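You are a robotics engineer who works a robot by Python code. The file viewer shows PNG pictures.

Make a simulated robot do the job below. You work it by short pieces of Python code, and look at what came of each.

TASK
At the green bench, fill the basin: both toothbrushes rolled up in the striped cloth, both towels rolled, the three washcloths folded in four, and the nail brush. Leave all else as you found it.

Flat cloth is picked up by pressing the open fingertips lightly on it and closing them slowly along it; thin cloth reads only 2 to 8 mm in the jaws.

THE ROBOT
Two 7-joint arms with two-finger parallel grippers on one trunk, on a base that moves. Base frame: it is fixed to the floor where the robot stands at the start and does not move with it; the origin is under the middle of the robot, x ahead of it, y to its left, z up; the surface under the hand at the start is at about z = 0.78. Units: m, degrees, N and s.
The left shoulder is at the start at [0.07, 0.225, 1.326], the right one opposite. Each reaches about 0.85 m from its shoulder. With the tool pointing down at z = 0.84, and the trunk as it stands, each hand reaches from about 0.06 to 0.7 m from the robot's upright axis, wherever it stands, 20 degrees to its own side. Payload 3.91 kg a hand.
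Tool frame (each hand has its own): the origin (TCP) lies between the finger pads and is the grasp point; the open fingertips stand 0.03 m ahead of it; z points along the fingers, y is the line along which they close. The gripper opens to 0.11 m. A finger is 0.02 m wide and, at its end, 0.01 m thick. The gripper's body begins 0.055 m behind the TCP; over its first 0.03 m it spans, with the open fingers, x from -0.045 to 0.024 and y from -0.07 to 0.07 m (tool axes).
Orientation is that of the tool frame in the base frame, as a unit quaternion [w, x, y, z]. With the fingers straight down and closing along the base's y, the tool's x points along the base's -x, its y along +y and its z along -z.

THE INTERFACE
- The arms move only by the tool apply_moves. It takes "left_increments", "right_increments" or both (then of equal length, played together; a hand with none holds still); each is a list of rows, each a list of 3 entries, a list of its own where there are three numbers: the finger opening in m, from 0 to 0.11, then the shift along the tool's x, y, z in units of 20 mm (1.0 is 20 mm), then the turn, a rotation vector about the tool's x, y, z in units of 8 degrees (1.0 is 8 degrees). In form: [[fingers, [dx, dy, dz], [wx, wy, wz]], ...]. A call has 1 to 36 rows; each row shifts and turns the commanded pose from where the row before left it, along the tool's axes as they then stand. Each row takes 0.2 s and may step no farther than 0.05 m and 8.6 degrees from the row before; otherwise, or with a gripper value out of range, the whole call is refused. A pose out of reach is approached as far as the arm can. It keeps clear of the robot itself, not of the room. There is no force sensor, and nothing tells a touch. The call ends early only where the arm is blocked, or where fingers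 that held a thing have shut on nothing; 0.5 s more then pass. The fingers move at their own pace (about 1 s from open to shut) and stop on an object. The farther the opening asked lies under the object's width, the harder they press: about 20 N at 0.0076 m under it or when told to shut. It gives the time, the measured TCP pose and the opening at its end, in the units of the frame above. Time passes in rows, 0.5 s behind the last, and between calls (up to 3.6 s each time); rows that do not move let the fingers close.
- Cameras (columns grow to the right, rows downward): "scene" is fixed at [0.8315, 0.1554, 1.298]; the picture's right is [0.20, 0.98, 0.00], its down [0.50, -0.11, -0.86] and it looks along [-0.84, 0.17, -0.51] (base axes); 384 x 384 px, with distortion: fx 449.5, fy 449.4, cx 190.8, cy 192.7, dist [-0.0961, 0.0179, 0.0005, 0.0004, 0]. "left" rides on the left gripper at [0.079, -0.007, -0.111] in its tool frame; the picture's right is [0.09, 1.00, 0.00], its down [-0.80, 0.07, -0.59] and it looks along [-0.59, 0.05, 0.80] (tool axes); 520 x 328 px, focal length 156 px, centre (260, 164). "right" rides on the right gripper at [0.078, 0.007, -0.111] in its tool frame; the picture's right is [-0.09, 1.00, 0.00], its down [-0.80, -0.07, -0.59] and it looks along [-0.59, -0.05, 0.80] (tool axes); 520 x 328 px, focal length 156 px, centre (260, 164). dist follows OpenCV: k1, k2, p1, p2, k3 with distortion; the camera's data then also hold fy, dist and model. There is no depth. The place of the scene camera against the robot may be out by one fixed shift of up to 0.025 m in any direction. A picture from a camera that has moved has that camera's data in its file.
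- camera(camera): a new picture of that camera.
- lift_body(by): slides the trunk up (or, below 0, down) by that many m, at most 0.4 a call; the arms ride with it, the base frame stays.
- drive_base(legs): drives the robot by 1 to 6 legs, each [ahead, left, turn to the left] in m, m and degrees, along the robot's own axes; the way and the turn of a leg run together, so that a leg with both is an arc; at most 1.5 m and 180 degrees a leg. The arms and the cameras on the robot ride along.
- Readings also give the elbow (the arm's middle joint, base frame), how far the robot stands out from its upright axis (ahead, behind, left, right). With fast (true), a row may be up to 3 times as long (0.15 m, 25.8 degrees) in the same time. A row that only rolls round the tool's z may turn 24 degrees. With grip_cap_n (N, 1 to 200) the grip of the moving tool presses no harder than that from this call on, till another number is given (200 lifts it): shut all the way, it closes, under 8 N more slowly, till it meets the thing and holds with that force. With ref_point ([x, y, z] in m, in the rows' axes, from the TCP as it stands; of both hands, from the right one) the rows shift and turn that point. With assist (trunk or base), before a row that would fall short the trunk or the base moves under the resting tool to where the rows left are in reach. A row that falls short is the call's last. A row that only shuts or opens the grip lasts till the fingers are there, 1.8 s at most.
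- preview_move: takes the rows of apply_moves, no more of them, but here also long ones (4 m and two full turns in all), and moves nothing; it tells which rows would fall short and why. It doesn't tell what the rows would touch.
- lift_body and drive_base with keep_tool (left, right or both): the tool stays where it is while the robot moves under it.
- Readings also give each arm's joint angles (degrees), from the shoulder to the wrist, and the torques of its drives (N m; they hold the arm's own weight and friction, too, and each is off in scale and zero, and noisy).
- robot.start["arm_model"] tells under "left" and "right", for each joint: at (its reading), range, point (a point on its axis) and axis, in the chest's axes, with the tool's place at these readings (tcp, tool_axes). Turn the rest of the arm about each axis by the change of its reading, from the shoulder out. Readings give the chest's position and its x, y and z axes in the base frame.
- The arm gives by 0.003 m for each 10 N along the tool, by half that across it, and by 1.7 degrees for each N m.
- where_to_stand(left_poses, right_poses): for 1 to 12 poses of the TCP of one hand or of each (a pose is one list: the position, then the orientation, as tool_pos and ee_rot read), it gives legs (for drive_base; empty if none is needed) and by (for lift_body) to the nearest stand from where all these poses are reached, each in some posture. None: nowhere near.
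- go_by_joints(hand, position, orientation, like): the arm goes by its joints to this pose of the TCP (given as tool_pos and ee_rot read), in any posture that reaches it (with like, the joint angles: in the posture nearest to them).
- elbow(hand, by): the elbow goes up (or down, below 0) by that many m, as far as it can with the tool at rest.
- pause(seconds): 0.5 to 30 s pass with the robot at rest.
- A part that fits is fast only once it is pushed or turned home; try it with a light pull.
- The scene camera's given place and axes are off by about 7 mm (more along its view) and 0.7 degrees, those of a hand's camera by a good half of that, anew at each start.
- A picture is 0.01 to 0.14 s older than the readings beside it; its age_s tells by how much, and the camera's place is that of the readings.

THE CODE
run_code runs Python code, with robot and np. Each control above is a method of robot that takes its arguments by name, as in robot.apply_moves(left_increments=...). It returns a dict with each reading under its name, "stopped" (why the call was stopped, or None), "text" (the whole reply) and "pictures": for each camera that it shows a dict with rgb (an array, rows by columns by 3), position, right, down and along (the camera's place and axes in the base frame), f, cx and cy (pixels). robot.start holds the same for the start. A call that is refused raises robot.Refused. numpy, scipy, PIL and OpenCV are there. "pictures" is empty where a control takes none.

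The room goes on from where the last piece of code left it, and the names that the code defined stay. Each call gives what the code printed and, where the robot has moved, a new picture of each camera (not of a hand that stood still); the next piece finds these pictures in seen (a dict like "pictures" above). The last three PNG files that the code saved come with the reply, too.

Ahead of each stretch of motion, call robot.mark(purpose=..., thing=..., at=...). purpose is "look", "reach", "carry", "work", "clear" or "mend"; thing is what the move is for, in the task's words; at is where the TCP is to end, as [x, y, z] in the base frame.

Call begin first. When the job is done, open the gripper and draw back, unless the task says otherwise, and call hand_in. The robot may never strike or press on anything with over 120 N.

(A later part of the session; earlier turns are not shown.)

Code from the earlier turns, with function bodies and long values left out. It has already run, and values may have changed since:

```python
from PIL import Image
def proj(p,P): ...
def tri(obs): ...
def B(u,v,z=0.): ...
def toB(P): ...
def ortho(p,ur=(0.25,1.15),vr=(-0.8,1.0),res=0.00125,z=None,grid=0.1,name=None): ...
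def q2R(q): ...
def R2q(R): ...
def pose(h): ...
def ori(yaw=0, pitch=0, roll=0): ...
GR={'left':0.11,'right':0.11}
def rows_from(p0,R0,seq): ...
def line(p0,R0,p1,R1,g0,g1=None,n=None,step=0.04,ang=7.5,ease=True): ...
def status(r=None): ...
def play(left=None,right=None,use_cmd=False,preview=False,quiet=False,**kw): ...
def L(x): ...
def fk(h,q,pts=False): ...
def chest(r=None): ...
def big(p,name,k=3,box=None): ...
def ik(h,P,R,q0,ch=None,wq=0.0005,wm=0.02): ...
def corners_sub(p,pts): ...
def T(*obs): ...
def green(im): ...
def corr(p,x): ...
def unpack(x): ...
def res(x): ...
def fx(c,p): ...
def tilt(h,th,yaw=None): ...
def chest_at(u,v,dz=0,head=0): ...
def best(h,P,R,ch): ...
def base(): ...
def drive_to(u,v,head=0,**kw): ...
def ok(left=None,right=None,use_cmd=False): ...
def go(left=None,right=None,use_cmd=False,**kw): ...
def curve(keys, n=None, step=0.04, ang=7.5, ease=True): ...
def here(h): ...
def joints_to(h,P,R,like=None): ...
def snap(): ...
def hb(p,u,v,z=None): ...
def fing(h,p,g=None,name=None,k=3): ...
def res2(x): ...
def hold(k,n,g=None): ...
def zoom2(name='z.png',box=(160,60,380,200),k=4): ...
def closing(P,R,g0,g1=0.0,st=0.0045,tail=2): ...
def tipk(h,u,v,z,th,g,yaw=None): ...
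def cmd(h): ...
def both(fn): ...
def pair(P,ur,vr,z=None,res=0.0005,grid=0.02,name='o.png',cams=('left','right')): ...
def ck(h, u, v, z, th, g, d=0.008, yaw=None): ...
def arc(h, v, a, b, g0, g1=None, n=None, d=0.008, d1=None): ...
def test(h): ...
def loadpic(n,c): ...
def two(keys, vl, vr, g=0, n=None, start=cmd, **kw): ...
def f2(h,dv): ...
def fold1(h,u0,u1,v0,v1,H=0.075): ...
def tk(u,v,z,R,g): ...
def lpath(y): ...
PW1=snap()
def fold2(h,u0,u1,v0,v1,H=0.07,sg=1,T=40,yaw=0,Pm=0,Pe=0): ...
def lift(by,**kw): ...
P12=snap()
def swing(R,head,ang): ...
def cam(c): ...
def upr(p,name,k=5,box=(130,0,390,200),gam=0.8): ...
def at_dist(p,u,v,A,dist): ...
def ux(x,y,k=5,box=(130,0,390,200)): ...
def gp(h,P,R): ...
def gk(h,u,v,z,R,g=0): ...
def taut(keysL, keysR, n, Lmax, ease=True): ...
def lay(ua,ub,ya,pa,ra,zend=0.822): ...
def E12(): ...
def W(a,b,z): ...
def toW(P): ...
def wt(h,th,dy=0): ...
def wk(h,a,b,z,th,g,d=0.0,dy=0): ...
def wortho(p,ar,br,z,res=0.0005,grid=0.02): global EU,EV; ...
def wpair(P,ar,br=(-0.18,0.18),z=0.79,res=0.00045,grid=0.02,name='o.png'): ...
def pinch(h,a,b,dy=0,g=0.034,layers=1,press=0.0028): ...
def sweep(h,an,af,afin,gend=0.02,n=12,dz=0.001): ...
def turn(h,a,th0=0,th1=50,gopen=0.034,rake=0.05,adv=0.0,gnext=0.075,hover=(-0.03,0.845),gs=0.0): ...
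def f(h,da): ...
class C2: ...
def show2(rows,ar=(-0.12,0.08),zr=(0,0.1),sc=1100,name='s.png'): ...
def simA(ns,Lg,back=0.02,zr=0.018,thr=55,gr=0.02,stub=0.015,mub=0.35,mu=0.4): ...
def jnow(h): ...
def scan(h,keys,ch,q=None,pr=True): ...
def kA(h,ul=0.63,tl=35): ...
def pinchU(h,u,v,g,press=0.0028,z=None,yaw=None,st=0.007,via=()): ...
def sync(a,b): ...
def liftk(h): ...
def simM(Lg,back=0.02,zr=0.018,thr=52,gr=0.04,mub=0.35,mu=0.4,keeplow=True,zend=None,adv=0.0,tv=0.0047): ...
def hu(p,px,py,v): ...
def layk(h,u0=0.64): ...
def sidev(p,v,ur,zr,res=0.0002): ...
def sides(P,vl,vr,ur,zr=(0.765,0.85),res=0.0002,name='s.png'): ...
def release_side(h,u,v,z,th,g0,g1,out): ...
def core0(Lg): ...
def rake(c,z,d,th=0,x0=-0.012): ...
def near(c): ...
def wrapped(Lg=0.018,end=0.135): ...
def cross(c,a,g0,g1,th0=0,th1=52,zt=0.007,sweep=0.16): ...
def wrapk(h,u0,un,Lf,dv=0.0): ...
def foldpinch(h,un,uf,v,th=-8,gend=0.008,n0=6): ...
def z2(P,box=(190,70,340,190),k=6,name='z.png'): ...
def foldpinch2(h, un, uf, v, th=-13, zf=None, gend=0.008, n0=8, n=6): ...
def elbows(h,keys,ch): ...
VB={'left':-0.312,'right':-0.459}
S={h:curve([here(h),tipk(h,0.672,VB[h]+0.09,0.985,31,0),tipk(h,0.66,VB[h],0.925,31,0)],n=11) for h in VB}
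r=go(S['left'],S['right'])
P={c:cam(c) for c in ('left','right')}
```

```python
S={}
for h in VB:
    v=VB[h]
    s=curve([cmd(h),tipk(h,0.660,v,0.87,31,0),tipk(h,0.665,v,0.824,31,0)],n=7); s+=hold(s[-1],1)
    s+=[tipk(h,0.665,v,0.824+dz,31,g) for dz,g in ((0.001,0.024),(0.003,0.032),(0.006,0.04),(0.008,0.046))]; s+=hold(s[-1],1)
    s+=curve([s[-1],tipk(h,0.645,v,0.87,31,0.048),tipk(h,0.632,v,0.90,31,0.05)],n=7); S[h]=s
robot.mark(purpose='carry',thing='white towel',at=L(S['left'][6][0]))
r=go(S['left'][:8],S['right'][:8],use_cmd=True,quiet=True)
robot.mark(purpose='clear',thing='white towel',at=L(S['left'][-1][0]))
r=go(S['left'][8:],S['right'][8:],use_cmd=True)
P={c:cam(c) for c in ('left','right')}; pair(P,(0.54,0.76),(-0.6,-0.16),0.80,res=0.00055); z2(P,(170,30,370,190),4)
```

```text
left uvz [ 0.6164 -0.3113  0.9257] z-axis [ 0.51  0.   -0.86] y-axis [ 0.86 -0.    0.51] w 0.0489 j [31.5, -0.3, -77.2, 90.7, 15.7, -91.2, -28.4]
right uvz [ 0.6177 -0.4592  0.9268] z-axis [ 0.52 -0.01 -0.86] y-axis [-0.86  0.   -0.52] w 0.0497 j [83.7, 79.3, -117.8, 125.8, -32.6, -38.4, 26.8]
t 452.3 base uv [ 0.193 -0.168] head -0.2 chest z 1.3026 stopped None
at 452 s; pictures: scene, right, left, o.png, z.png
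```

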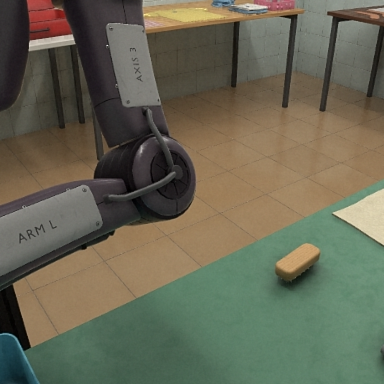

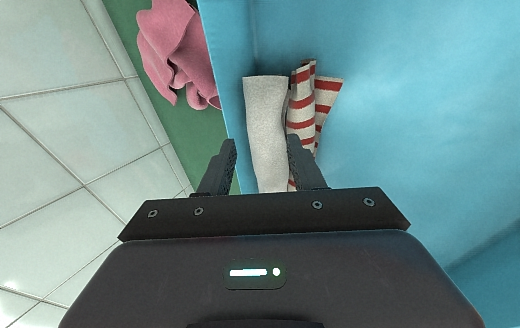

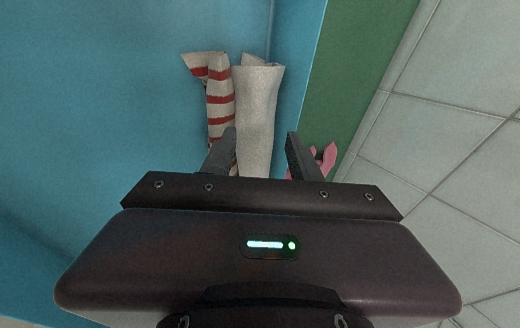

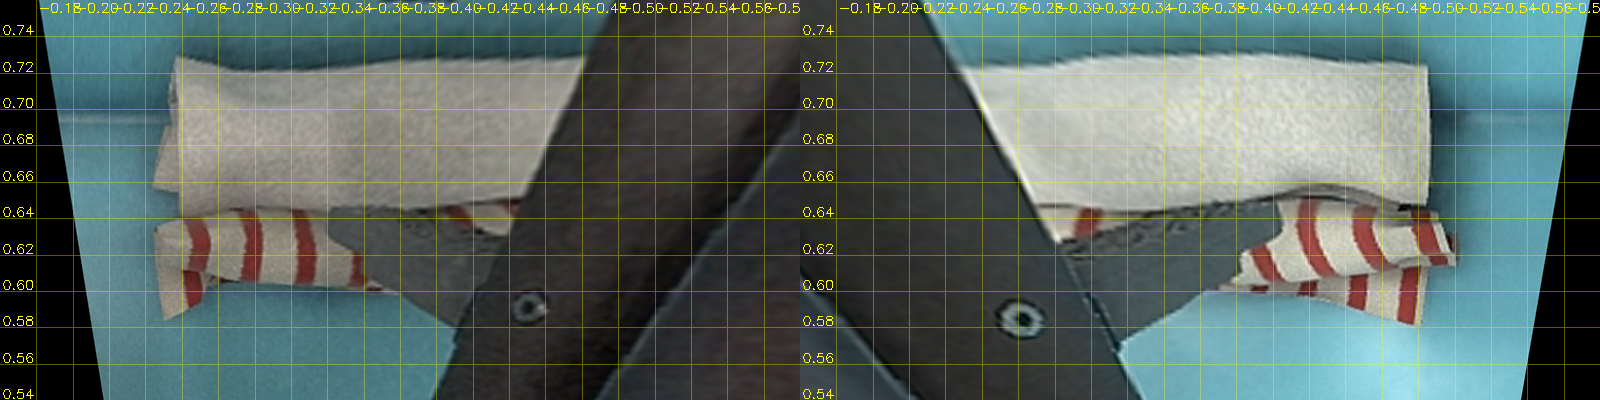

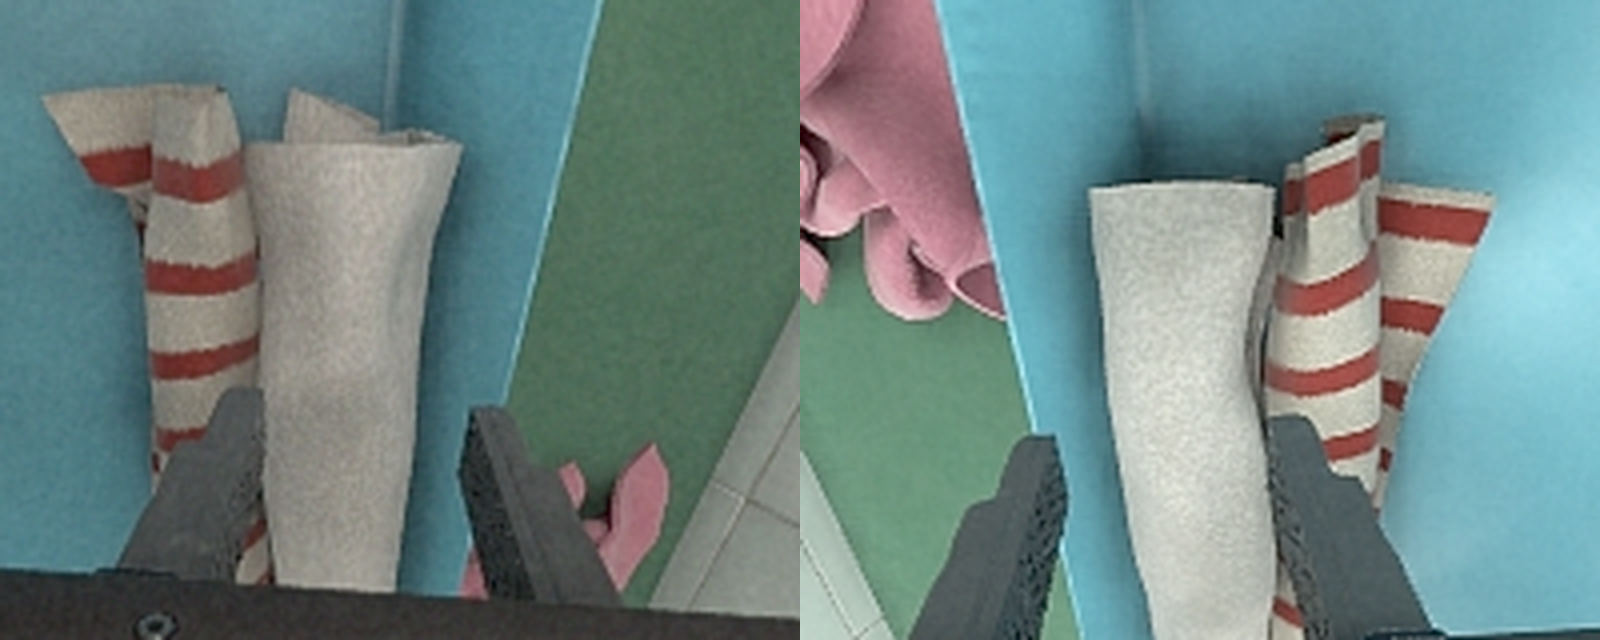

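```python
PT={'a':P['right'],'b':PW1['right'],'c':P12['right']}
ims=[ortho(p,(0.72,1.08),(-0.72,-0.38),res=0.0006,z=0.80,grid=0.04) for p in PT.values()]
Image.fromarray(np.hstack(ims)).save('o.png')
for p in PT.values(): print(toB(p['position']).round(3))
```

```text
[ 0.555 -0.537  1.015]
[ 0.711 -0.219  1.056]
[ 0.711 -0.219  1.156]
at 452 s; pictures: o.png
```

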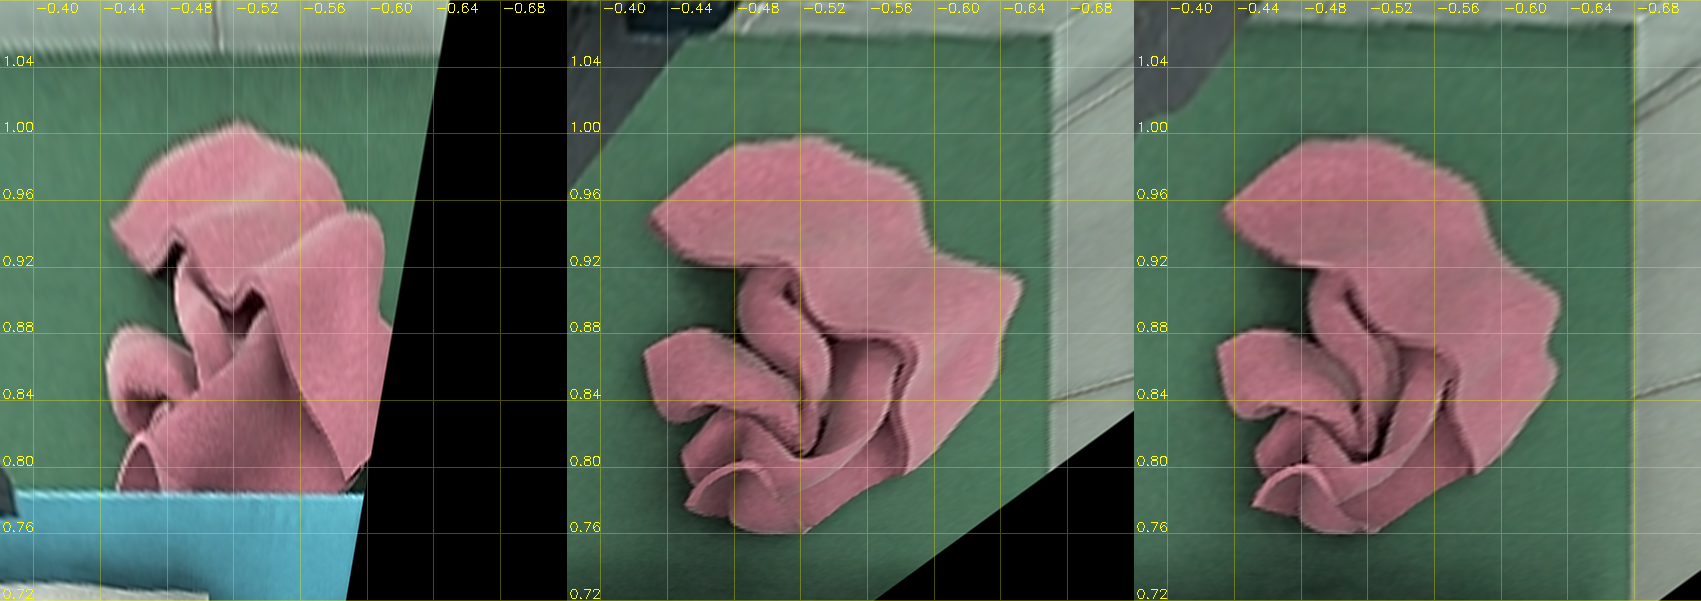

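```python
S={'right':curve([here('right'),tipk('right',0.66,-0.475,0.95,28,0.05),tipk('right',0.76,-0.52,0.96,22,0.052)],n=10),
   'left':curve([here('left'),tipk('left',0.64,-0.26,0.95,33,0.05),tipk('left',0.65,-0.14,0.97,36,0.05)],n=10)}
robot.mark(purpose='reach',thing='pink towel',at=L(B(0.9,-0.5,0.85)))
r=go(S['left'],S['right']); print(r['stands out'])
K1={c:cam(c) for c in ('left','right')}
r=drive_to(0.30,-0.168,0)
K2={c:cam(c) for c in ('left','right')}
ims=[ortho(p,(0.72,1.04),(-0.70,-0.40),res=0.0004,z=0.80,grid=0.04) for p in (K1['right'],K2['right'])]
Image.fromarray(np.hstack(ims)).save('o.png'); big(K1['left'],'a.png',3)
```

```text
left uvz [ 0.6328 -0.1399  0.9946] z-axis [ 0.59 -0.   -0.81] y-axis [ 0.81 -0.    0.59] w 0.0489 j [24.4, 27.9, -64.2, 122.6, 19.2, -92.5, -41.9]
right uvz [ 0.7488 -0.5199  0.9874] z-axis [ 0.37  0.01 -0.93] y-axis [-0.93 -0.   -0.37] w 0.0527 j [94.8, 65.1, -109.0, 96.8, -55.8, -10.8, 29.2]
t 454.8 base uv [ 0.193 -0.168] head -0.2 chest z 1.3038 stopped None
[0.6, 0.26, 0.42, 0.56]
left uvz [ 0.7407 -0.139   0.9938] z-axis [ 0.59  0.   -0.81] y-axis [ 0.81 -0.    0.59] w 0.0489 j [24.4, 27.8, -64.1, 122.4, 19.2, -92.6, -41.9]
right uvz [ 0.8583 -0.518   0.9863] z-axis [ 0.37  0.01 -0.93] y-axis [-0.93 -0.   -0.37] w 0.0527 j [94.7, 65.0, -109.0, 96.7, -55.8, -10.9, 29.3]
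t 456.6 base uv [ 0.298 -0.167] head -0.1 chest z 1.3038 stopped None
at 457 s; pictures: scene, right, left, o.png, a.png
```

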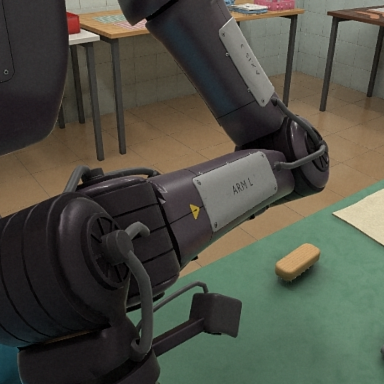

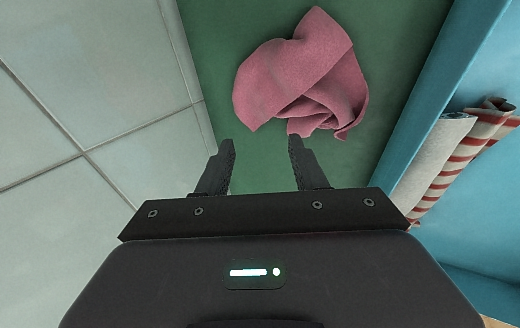

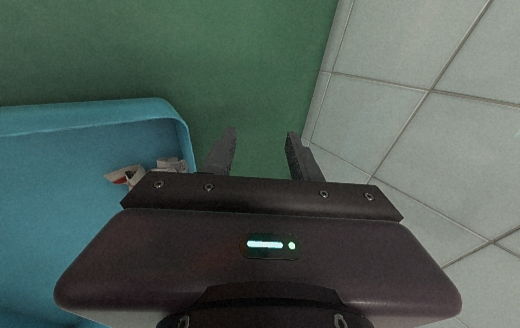

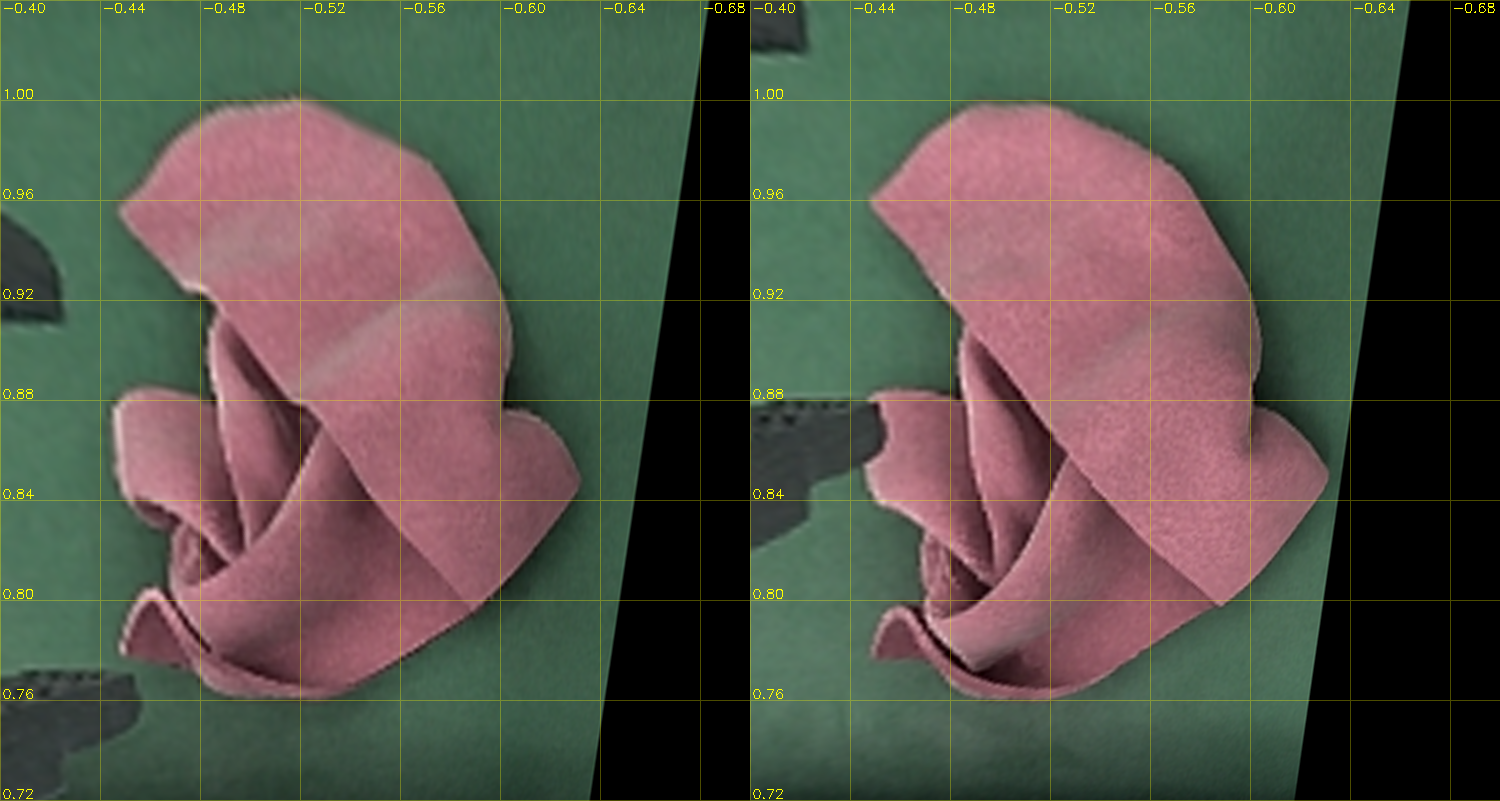

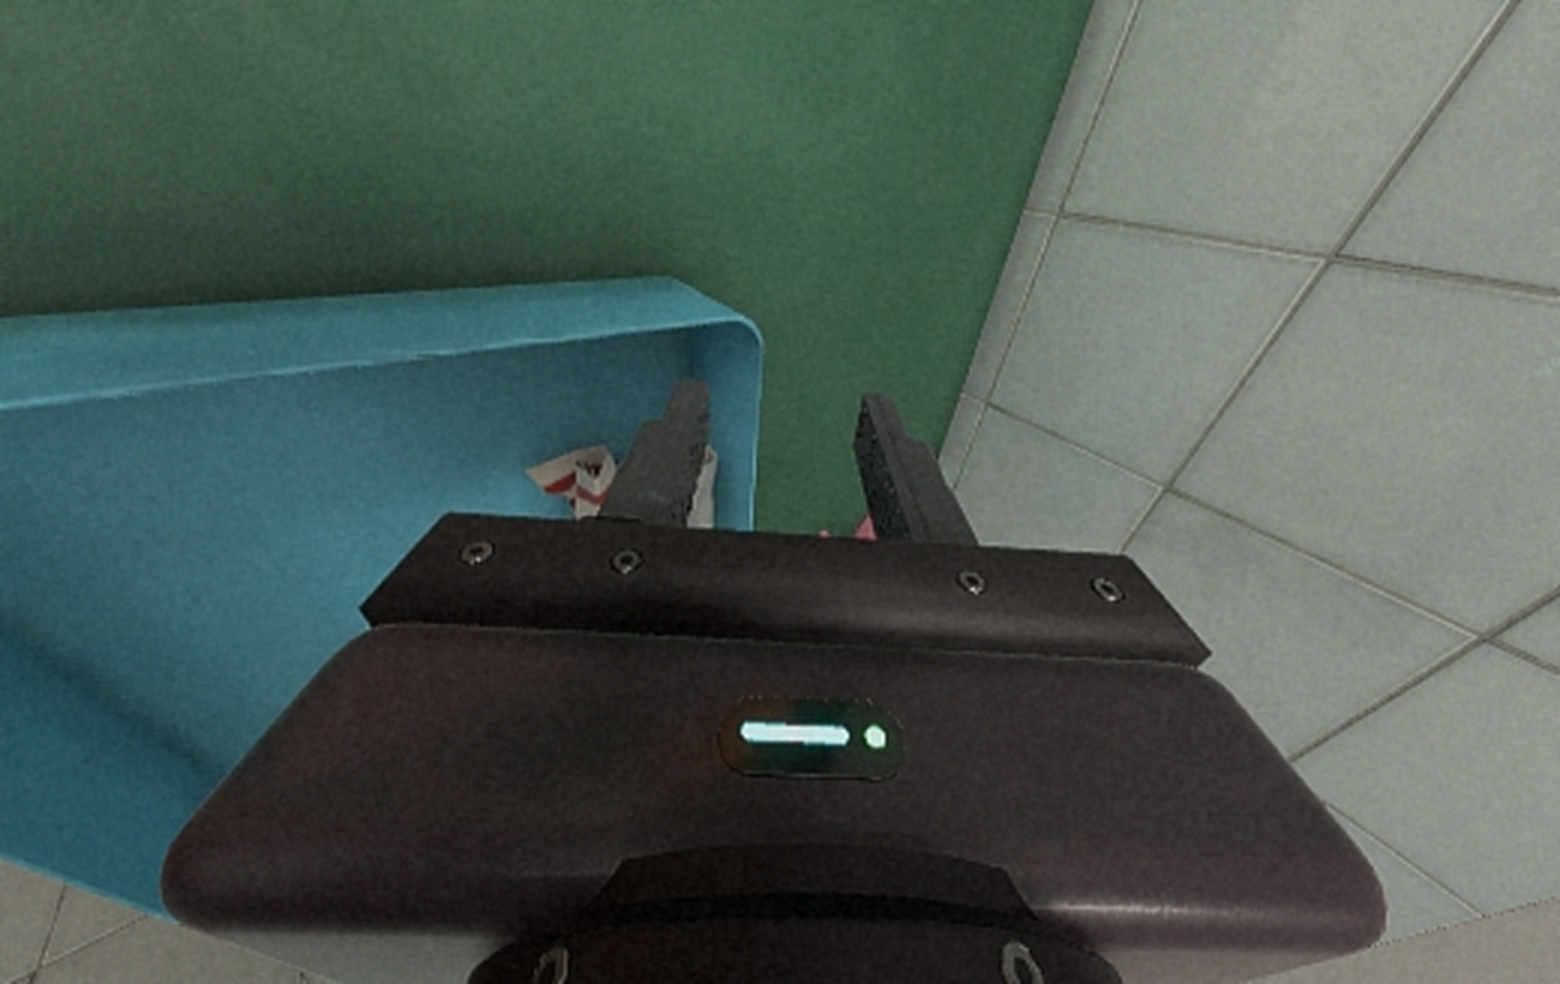

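```python
def o2p(p,u,v,z=0.80): return proj(p,B(u,v,z))
def pix(x,y,off): return 1.04-y*0.0004,-0.40-(x-off)*0.0004
a1=o2p(K1['right'],*pix(119,210,0)); a2=o2p(K2['right'],*pix(869,203,750)); XA=T((K1['right'],*a1),(K2['right'],*a2))
b1=o2p(K1['right'],*pix(474,611,0)); b2=o2p(K2['right'],*pix(1222,606,750)); XB=T((K1['right'],*b1),(K2['right'],*b2))
c1=o2p(K1['right'],*pix(580,482,0)); c2=o2p(K2['right'],*pix(1329,474,750)); XC=T((K1['right'],*c1),(K2['right'],*c2))
big(K2['right'],'a.png',8,(220,0,380,150)); big(K1['right'],'b.png',6,(180,0,420,170)); big(K2['right'],'c.png',10,(420,80,520,160))
```

```text
[ 0.9628 -0.4436  0.7924] [array([ 0., -0.]), array([-0.,  0.])]
[ 0.7974 -0.589   0.7947] [array([0. , 0.3]), array([ 0.1, -0.4])]
[ 0.8516 -0.6328  0.7914] [array([0. , 0.2]), array([ 0. , -0.2])]
at 457 s; pictures: a.png, b.png, c.png
```

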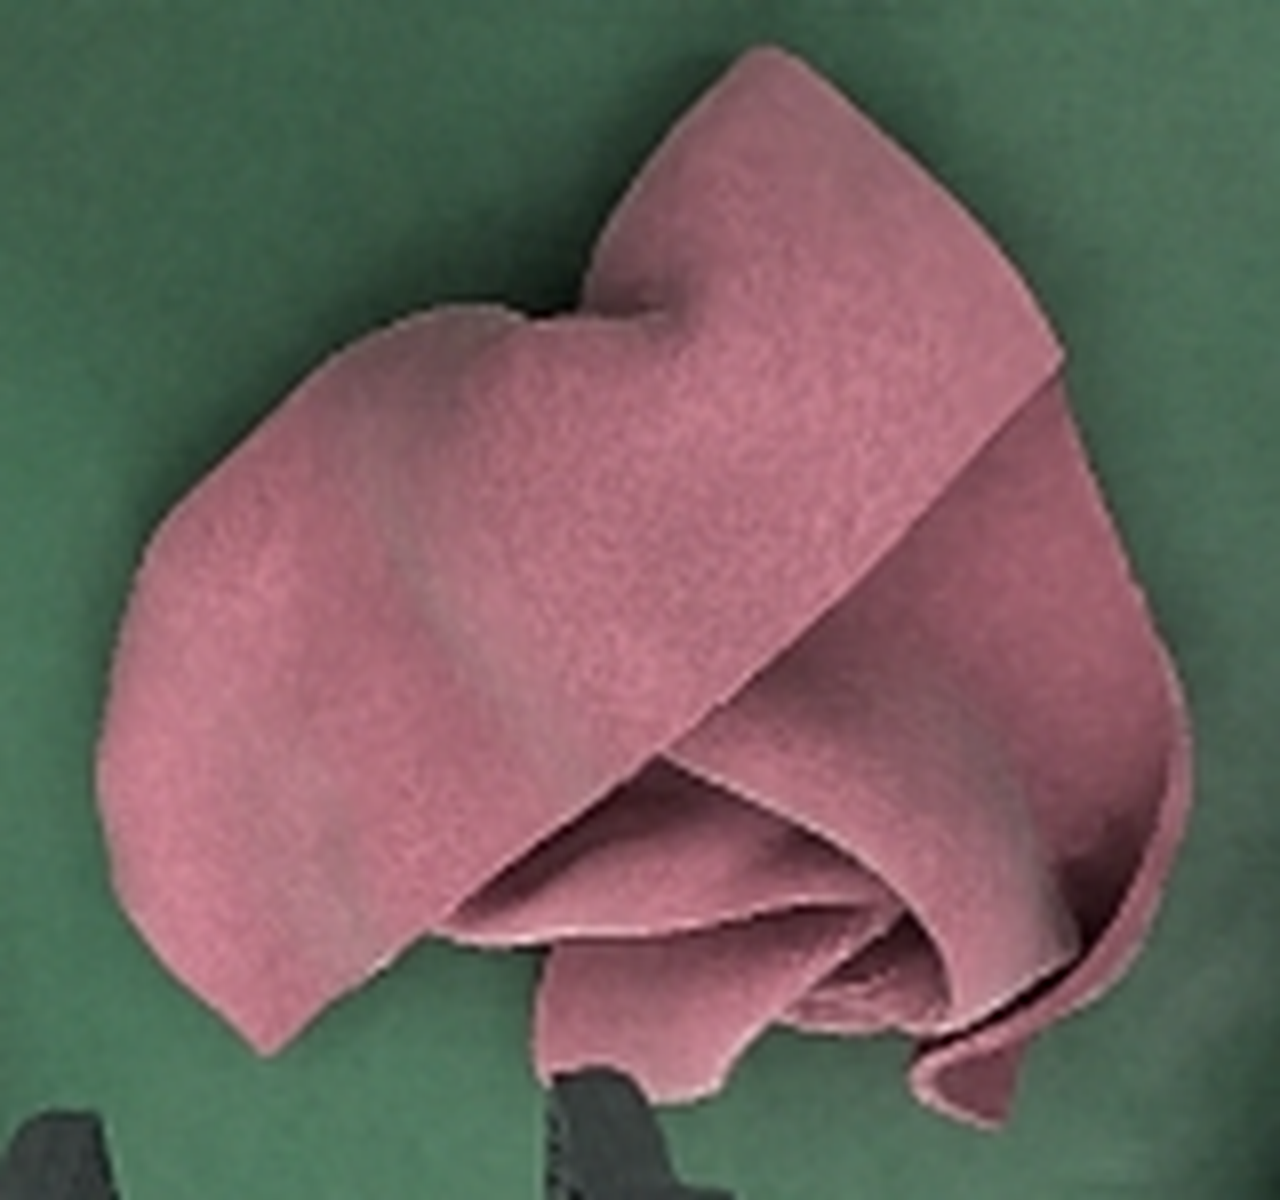

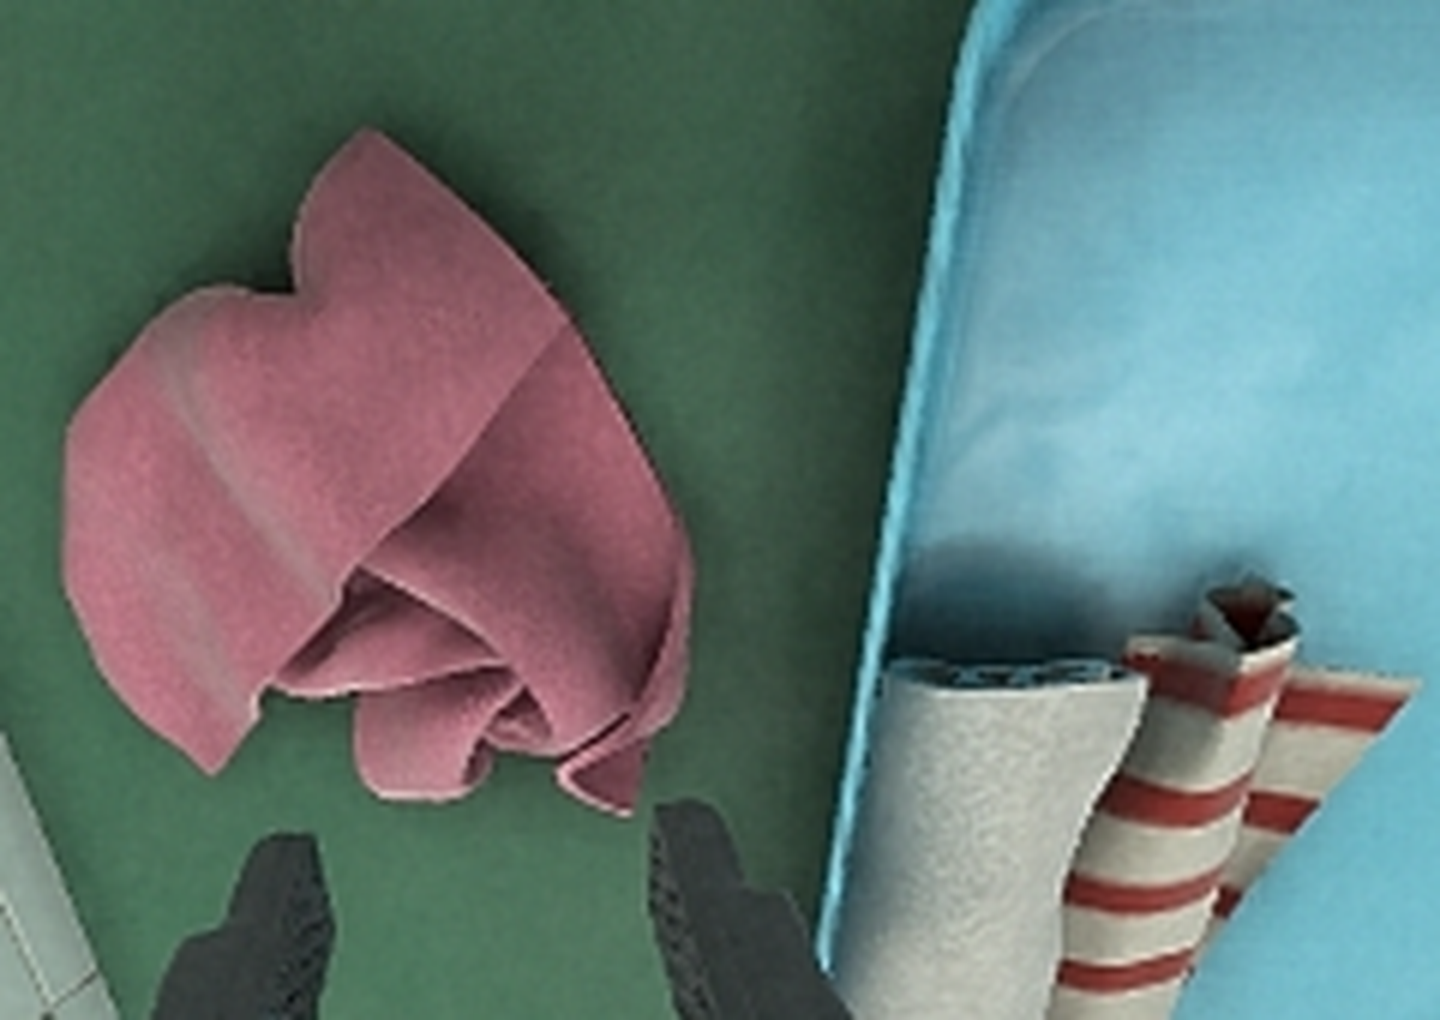

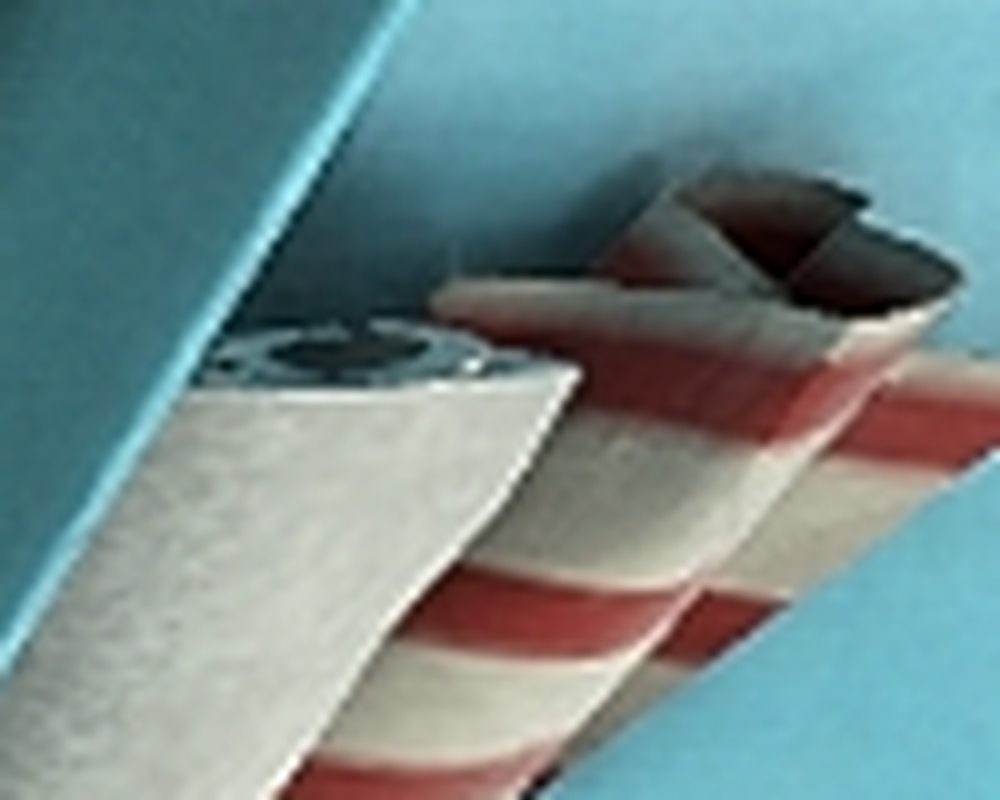

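```python
RA=ori(0,20)
s=curve([here('right'),tk(0.93,-0.485,0.90,ori(35,20),0.048),tk(0.945,-0.462,0.845,RA,0.046)])
s2=curve([s[-1],tk(0.96,-0.462,0.783,RA,0.046)],n=4)
print(len(s),ok(None,s+s2))
robot.mark(purpose='reach',thing='pink towel',at=L(s2[-1][0]))
r=go(None,s); print(r['stands out'])
K3=cam('right'); big(K3,'a.png',5,(120,20,400,200))
```

```text
16 True
left uvz [ 0.7395 -0.1386  0.9947] z-axis [ 0.59  0.   -0.81] y-axis [ 0.81 -0.    0.59] w 0.0489 j [24.5, 28.0, -64.4, 122.5, 19.2, -92.5, -41.6]
right uvz [ 0.9331 -0.4617  0.8739] z-axis [ 0.34  0.   -0.94] y-axis [-0.  1. -0.] w 0.0467 j [70.3, 41.5, -92.1, 65.6, -50.8, -14.6, 109.4]
t 460.7 base uv [ 0.298 -0.167] head -0.1 chest z 1.3047 stopped None
[0.65, 0.26, 0.42, 0.48]
at 461 s; pictures: scene, right, a.png
```

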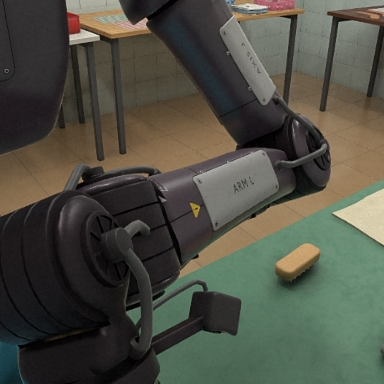

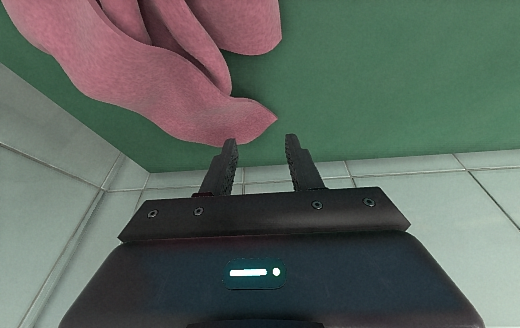

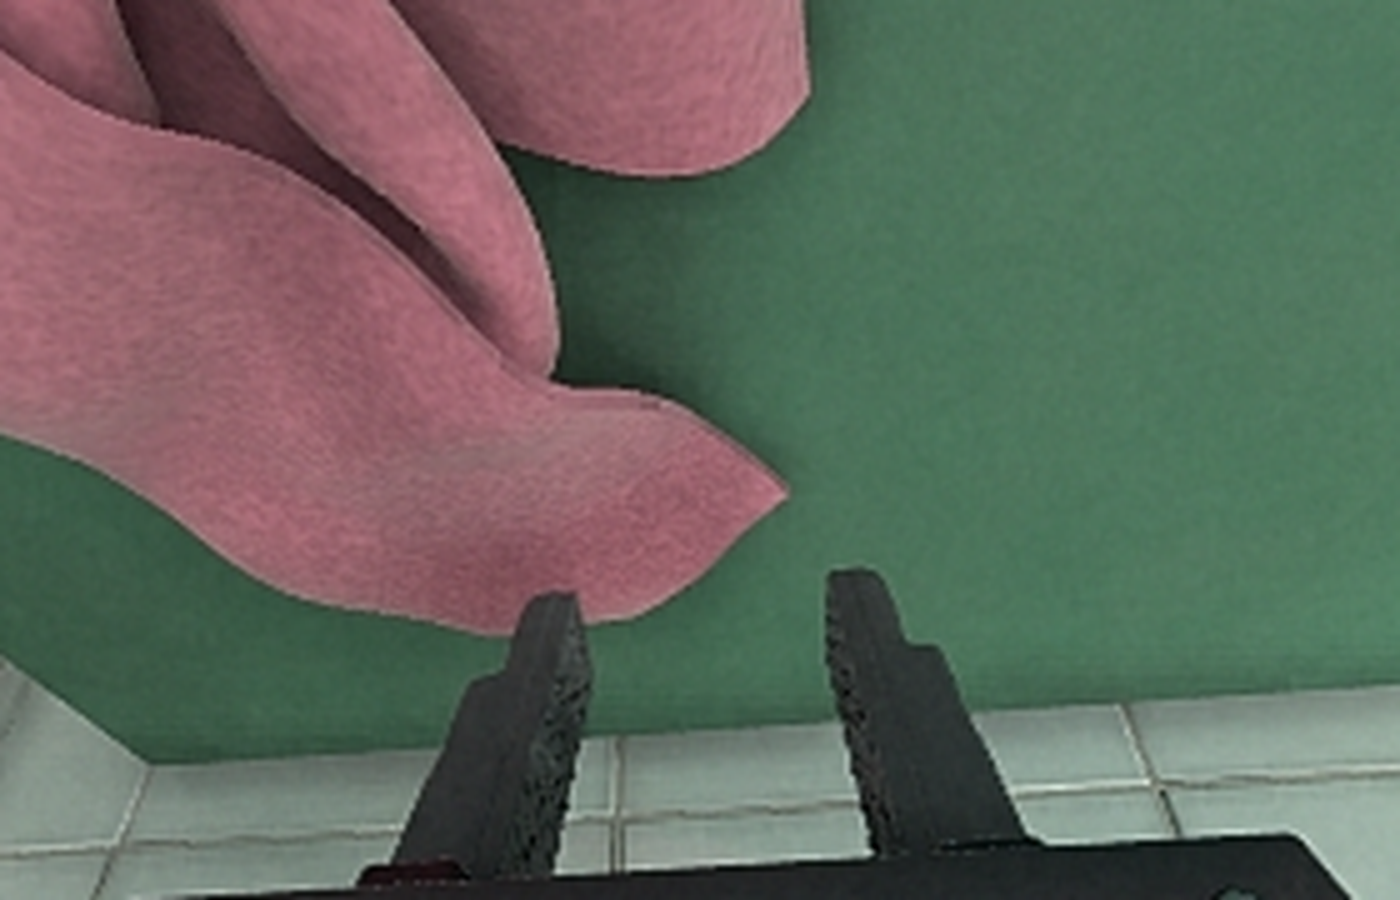

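```python
XA=T((K1['right'],*a1),(K2['right'],*a2),(K3,120+790/5-0.5,20+493/5-0.5))
uA,vA,_=toB(XA); g=0.048
s=curve([cmd('right'),tk(uA-0.004,vA-0.019,0.805,RA,g),tk(uA-0.002,vA-0.019,0.785,RA,g)],n=6); s+=hold(s[-1],1)+closing(*s[-1],st=0.007,tail=2)
r=go(None,s,use_cmd=True)
K4=cam('right'); big(K4,'a.png',6,(150,40,370,190))
```

```text
[ 0.9675 -0.4394  0.7844] [array([0.8, 0.1]), array([-0.2, -0. ]), array([-0.3,  1.1])]
left uvz [ 0.7394 -0.1384  0.9947] z-axis [ 0.59  0.   -0.81] y-axis [ 0.81 -0.    0.59] w 0.0489 j [24.5, 28.0, -64.4, 122.5, 19.2, -92.6, -41.7]
right uvz [ 0.9535 -0.4573  0.8152] z-axis [ 0.35 -0.   -0.94] y-axis [-0.  1. -0.] w 0.0067 j [66.3, 31.4, -95.6, 48.5, -43.4, -9.2, 105.1]
t 475.0 base uv [ 0.298 -0.167] head -0.1 chest z 1.3044 stopped None
at 475 s; pictures: scene, right, a.png
```

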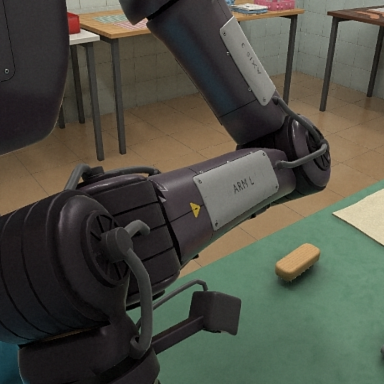

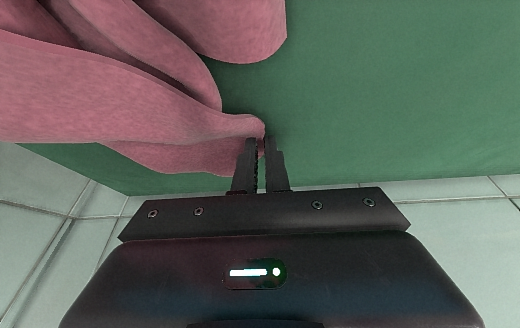

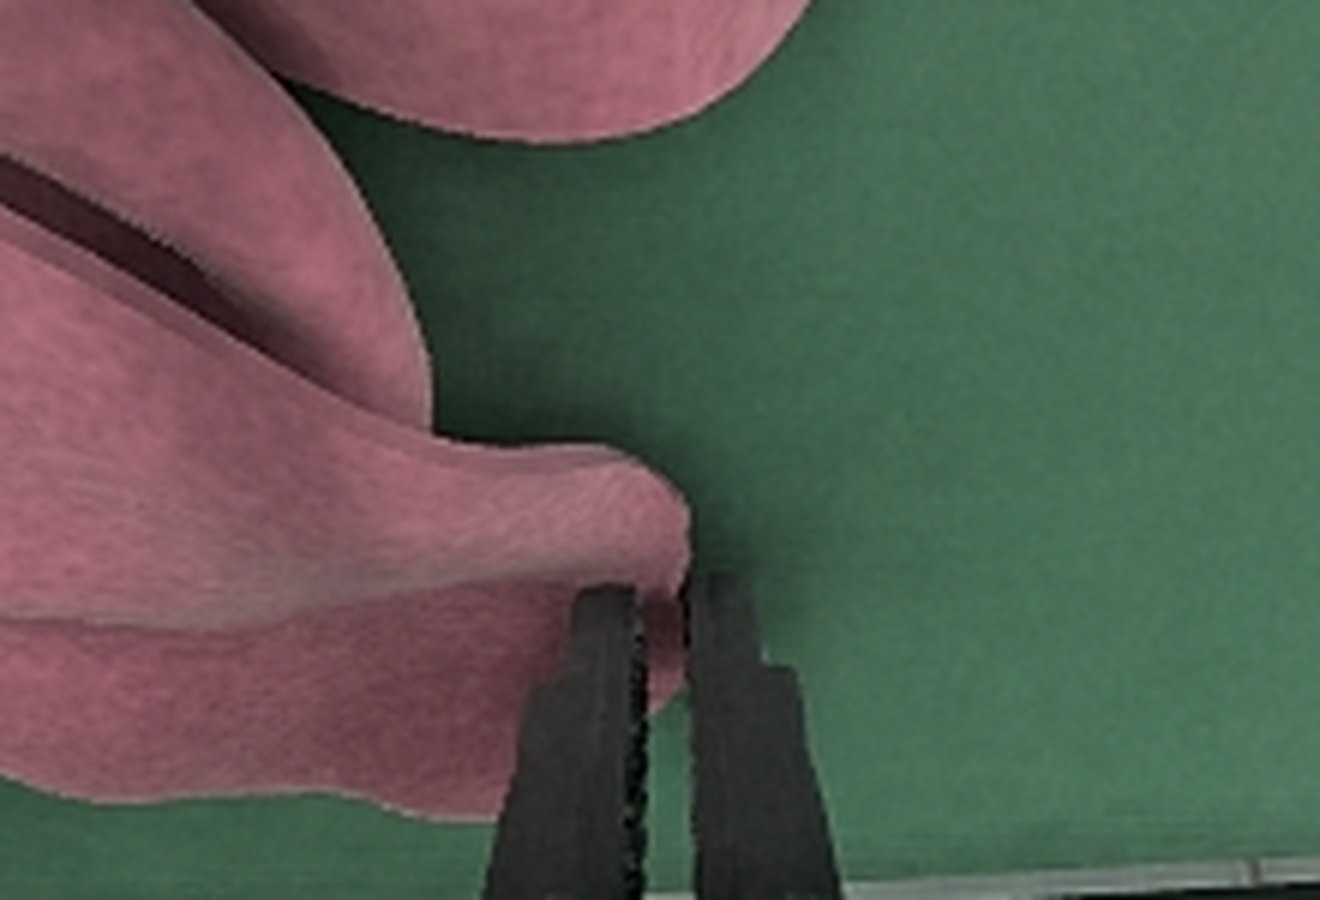

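```python
s=curve([cmd('right'),tk(0.962,-0.458,0.83,RA,0),tk(0.945,-0.455,0.92,ori(0,24),0)],n=9)
robot.mark(purpose='work',thing='pink towel',at=L(B(0.92,-0.33,1.2)))
sb=curve([s[-1],tk(0.93,-0.43,1.05,ori(-5,35),0),tk(0.93,-0.33,1.18,ori(-12,52),0)],n=12)
print(ok(None,s+sb,True))
r=go(None,s,use_cmd=True)
K4=cam('right')
```

```text
True
left uvz [ 0.7395 -0.1386  0.9947] z-axis [ 0.59  0.   -0.81] y-axis [ 0.81 -0.    0.59] w 0.0489 j [24.6, 27.9, -64.3, 122.6, 19.2, -92.7, -41.8]
right uvz [ 0.9304 -0.4547  0.9491] z-axis [ 0.4   0.   -0.91] y-axis [-0.  1.  0.] w 0.003 j [76.7, 48.1, -90.2, 78.7, -56.5, -18.1, 115.2]
t 477.2 base uv [ 0.298 -0.167] head -0.1 chest z 1.3032 stopped None
at 478 s; pictures: scene, right
```

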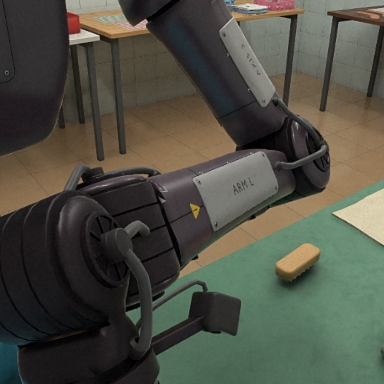

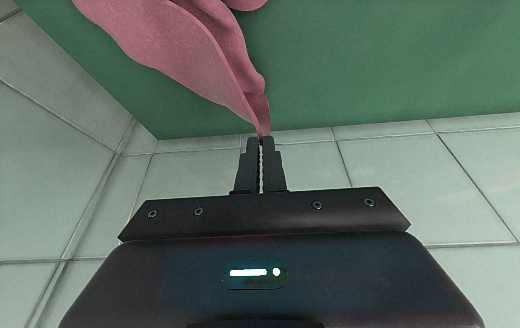

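```python
big(K4,'a.png',12,(215,90,305,170)); big(K4,'b.png',4,(40,0,340,170))
```

```text
at 478 s; pictures: a.png, b.png
```

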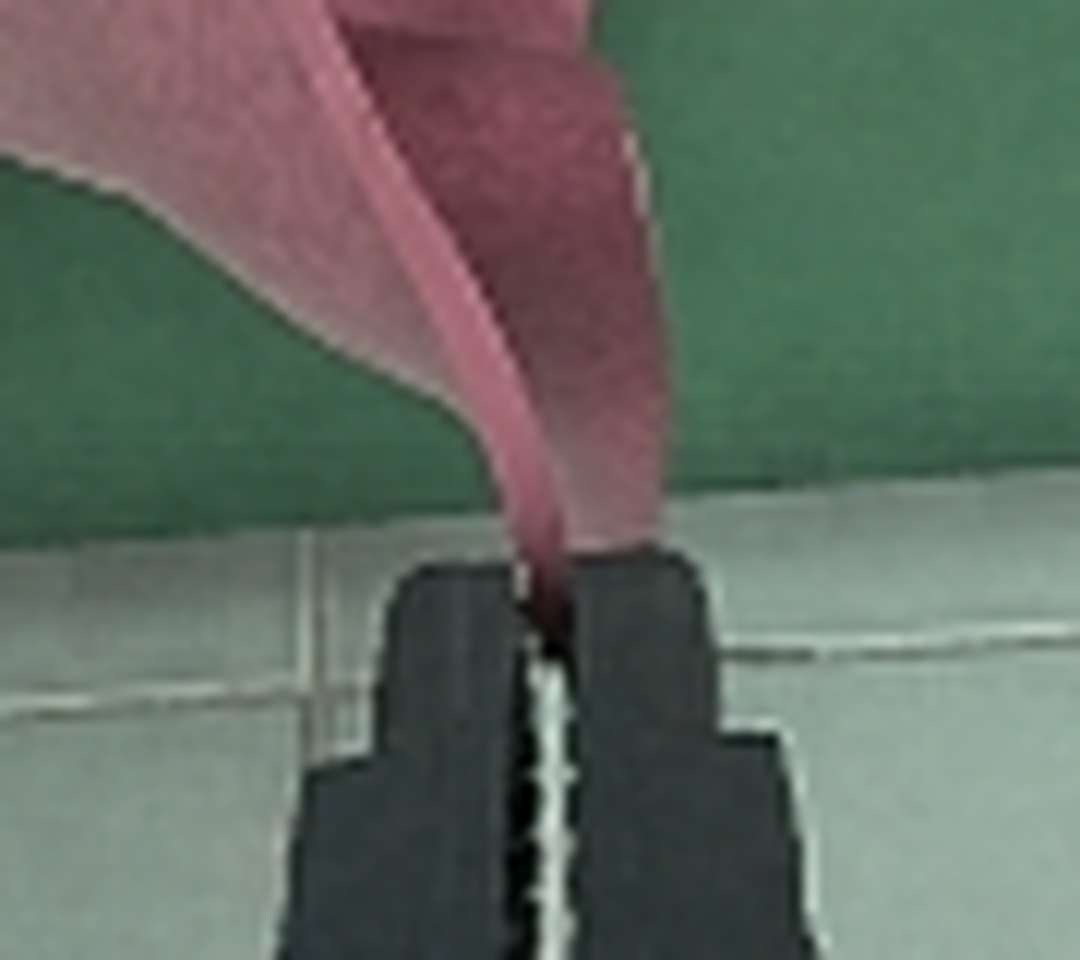

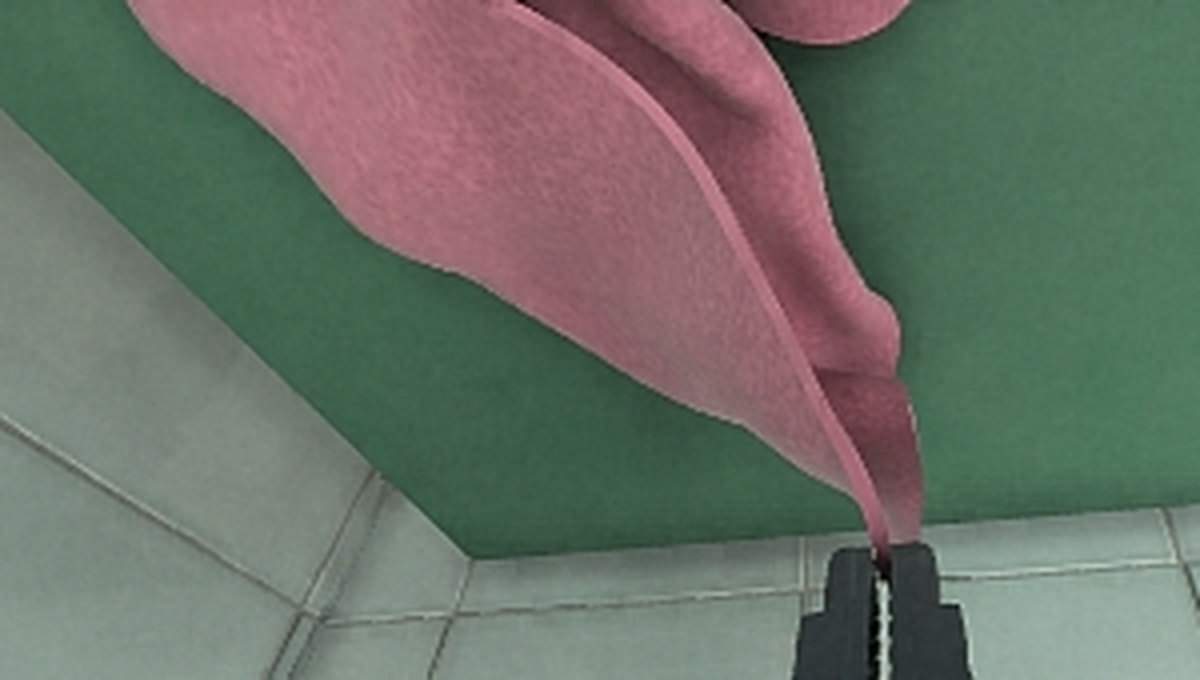

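```python
sb=curve([cmd('right'),tk(0.93,-0.43,1.05,ori(-5,35),0),tk(0.92,-0.33,1.18,ori(-12,50),0)],n=12)
sl=curve([here('left'),tk(0.77,-0.07,0.99,ori(-65,50),0.05),tk(0.80,-0.03,1.0,ori(-55,62),0.05)],n=12)
print(ok(sl,sb))
r=go(None,sb,use_cmd=True)
K4={c:cam(c) for c in ('left','right')}; big(K4['right'],'a.png',12,(215,90,305,170))
```

```text
PREVIEW: left hand would fall short: row 8, 9, 10, 11, 12 (row 8: the arm would meet the robot's body; short by 0.015 m and 7.0 degrees; another posture of the arm reaches the last pose; with assist the robot looks for a place from which the rows are in reach)
False
STOPPED stopped in row 3 (right hand): the held thing left the tool; the commanded pose is now the measured one in chunk 0
left uvz [ 0.7393 -0.1384  0.9947] z-axis [ 0.59  0.   -0.81] y-axis [ 0.81 -0.    0.59] w 0.0489 j [24.5, 28.0, -64.6, 122.3, 19.3, -92.2, -41.5]
right uvz [ 0.9209 -0.4477  1.0063] z-axis [ 0.48 -0.02 -0.88] y-axis [ 0.04  1.   -0.  ] w 0.0 j [79.8, 53.0, -87.4, 89.4, -59.9, -23.1, 121.9]
t 478.5 base uv [ 0.298 -0.167] head -0.1 chest z 1.3067 stopped stopped in row 3 (right hand): the held thing left the tool; the commanded pose is now the measured one
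Traceback (most recent call last):
  File "code192", line 5, in <module>
    r=go(None,sb,use_cmd=True)
  File "code15", line 23, in go
    if r['stopped']: raise Exception('stopped: '+str(r['stopped']))
                     ^^^^^^^^^^^^^^^^^^^^^^^^^^^^^^^^^^^^^^^^^^^^^^
Exception: stopped: stopped in row 3 (right hand): the held thing left the tool; the commanded pose is now the measured one
at 479 s; pictures: scene, right
```

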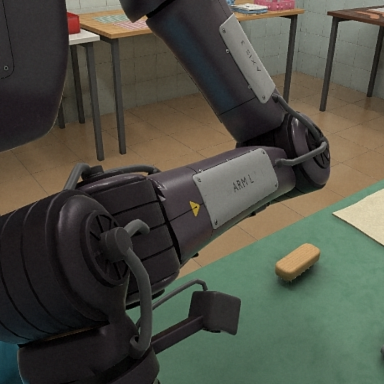

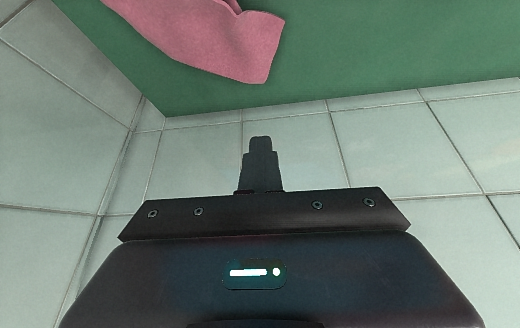

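```python
K5=cam('right'); GR['right']=0.0
s=curve([here('right'),tk(0.895,-0.48,0.95,ori(0,6),0.06)],n=6)
robot.mark(purpose='mend',thing='pink towel',at=L(s[-1][0]))
r=go(None,s)
K6=cam('right')
ims=[ortho(p,(0.72,1.06),(-0.70,-0.38),res=0.00042,z=0.80,grid=0.04) for p in (K5,K6)]
Image.fromarray(np.hstack(ims)).save('o.png')
```

```text
left uvz [ 0.7394 -0.1385  0.9945] z-axis [ 0.59  0.   -0.81] y-axis [ 0.81 -0.    0.59] w 0.0489 j [24.5, 28.1, -64.7, 122.3, 19.3, -92.1, -41.4]
right uvz [ 0.8918 -0.4798  0.9794] z-axis [ 0.1   0.   -0.99] y-axis [0. 1. 0.] w 0.0602 j [83.5, 44.4, -91.1, 69.6, -77.4, -5.0, 114.9]
t 480.2 base uv [ 0.298 -0.167] head -0.1 chest z 1.3072 stopped None
at 480 s; pictures: scene, right, o.png
```

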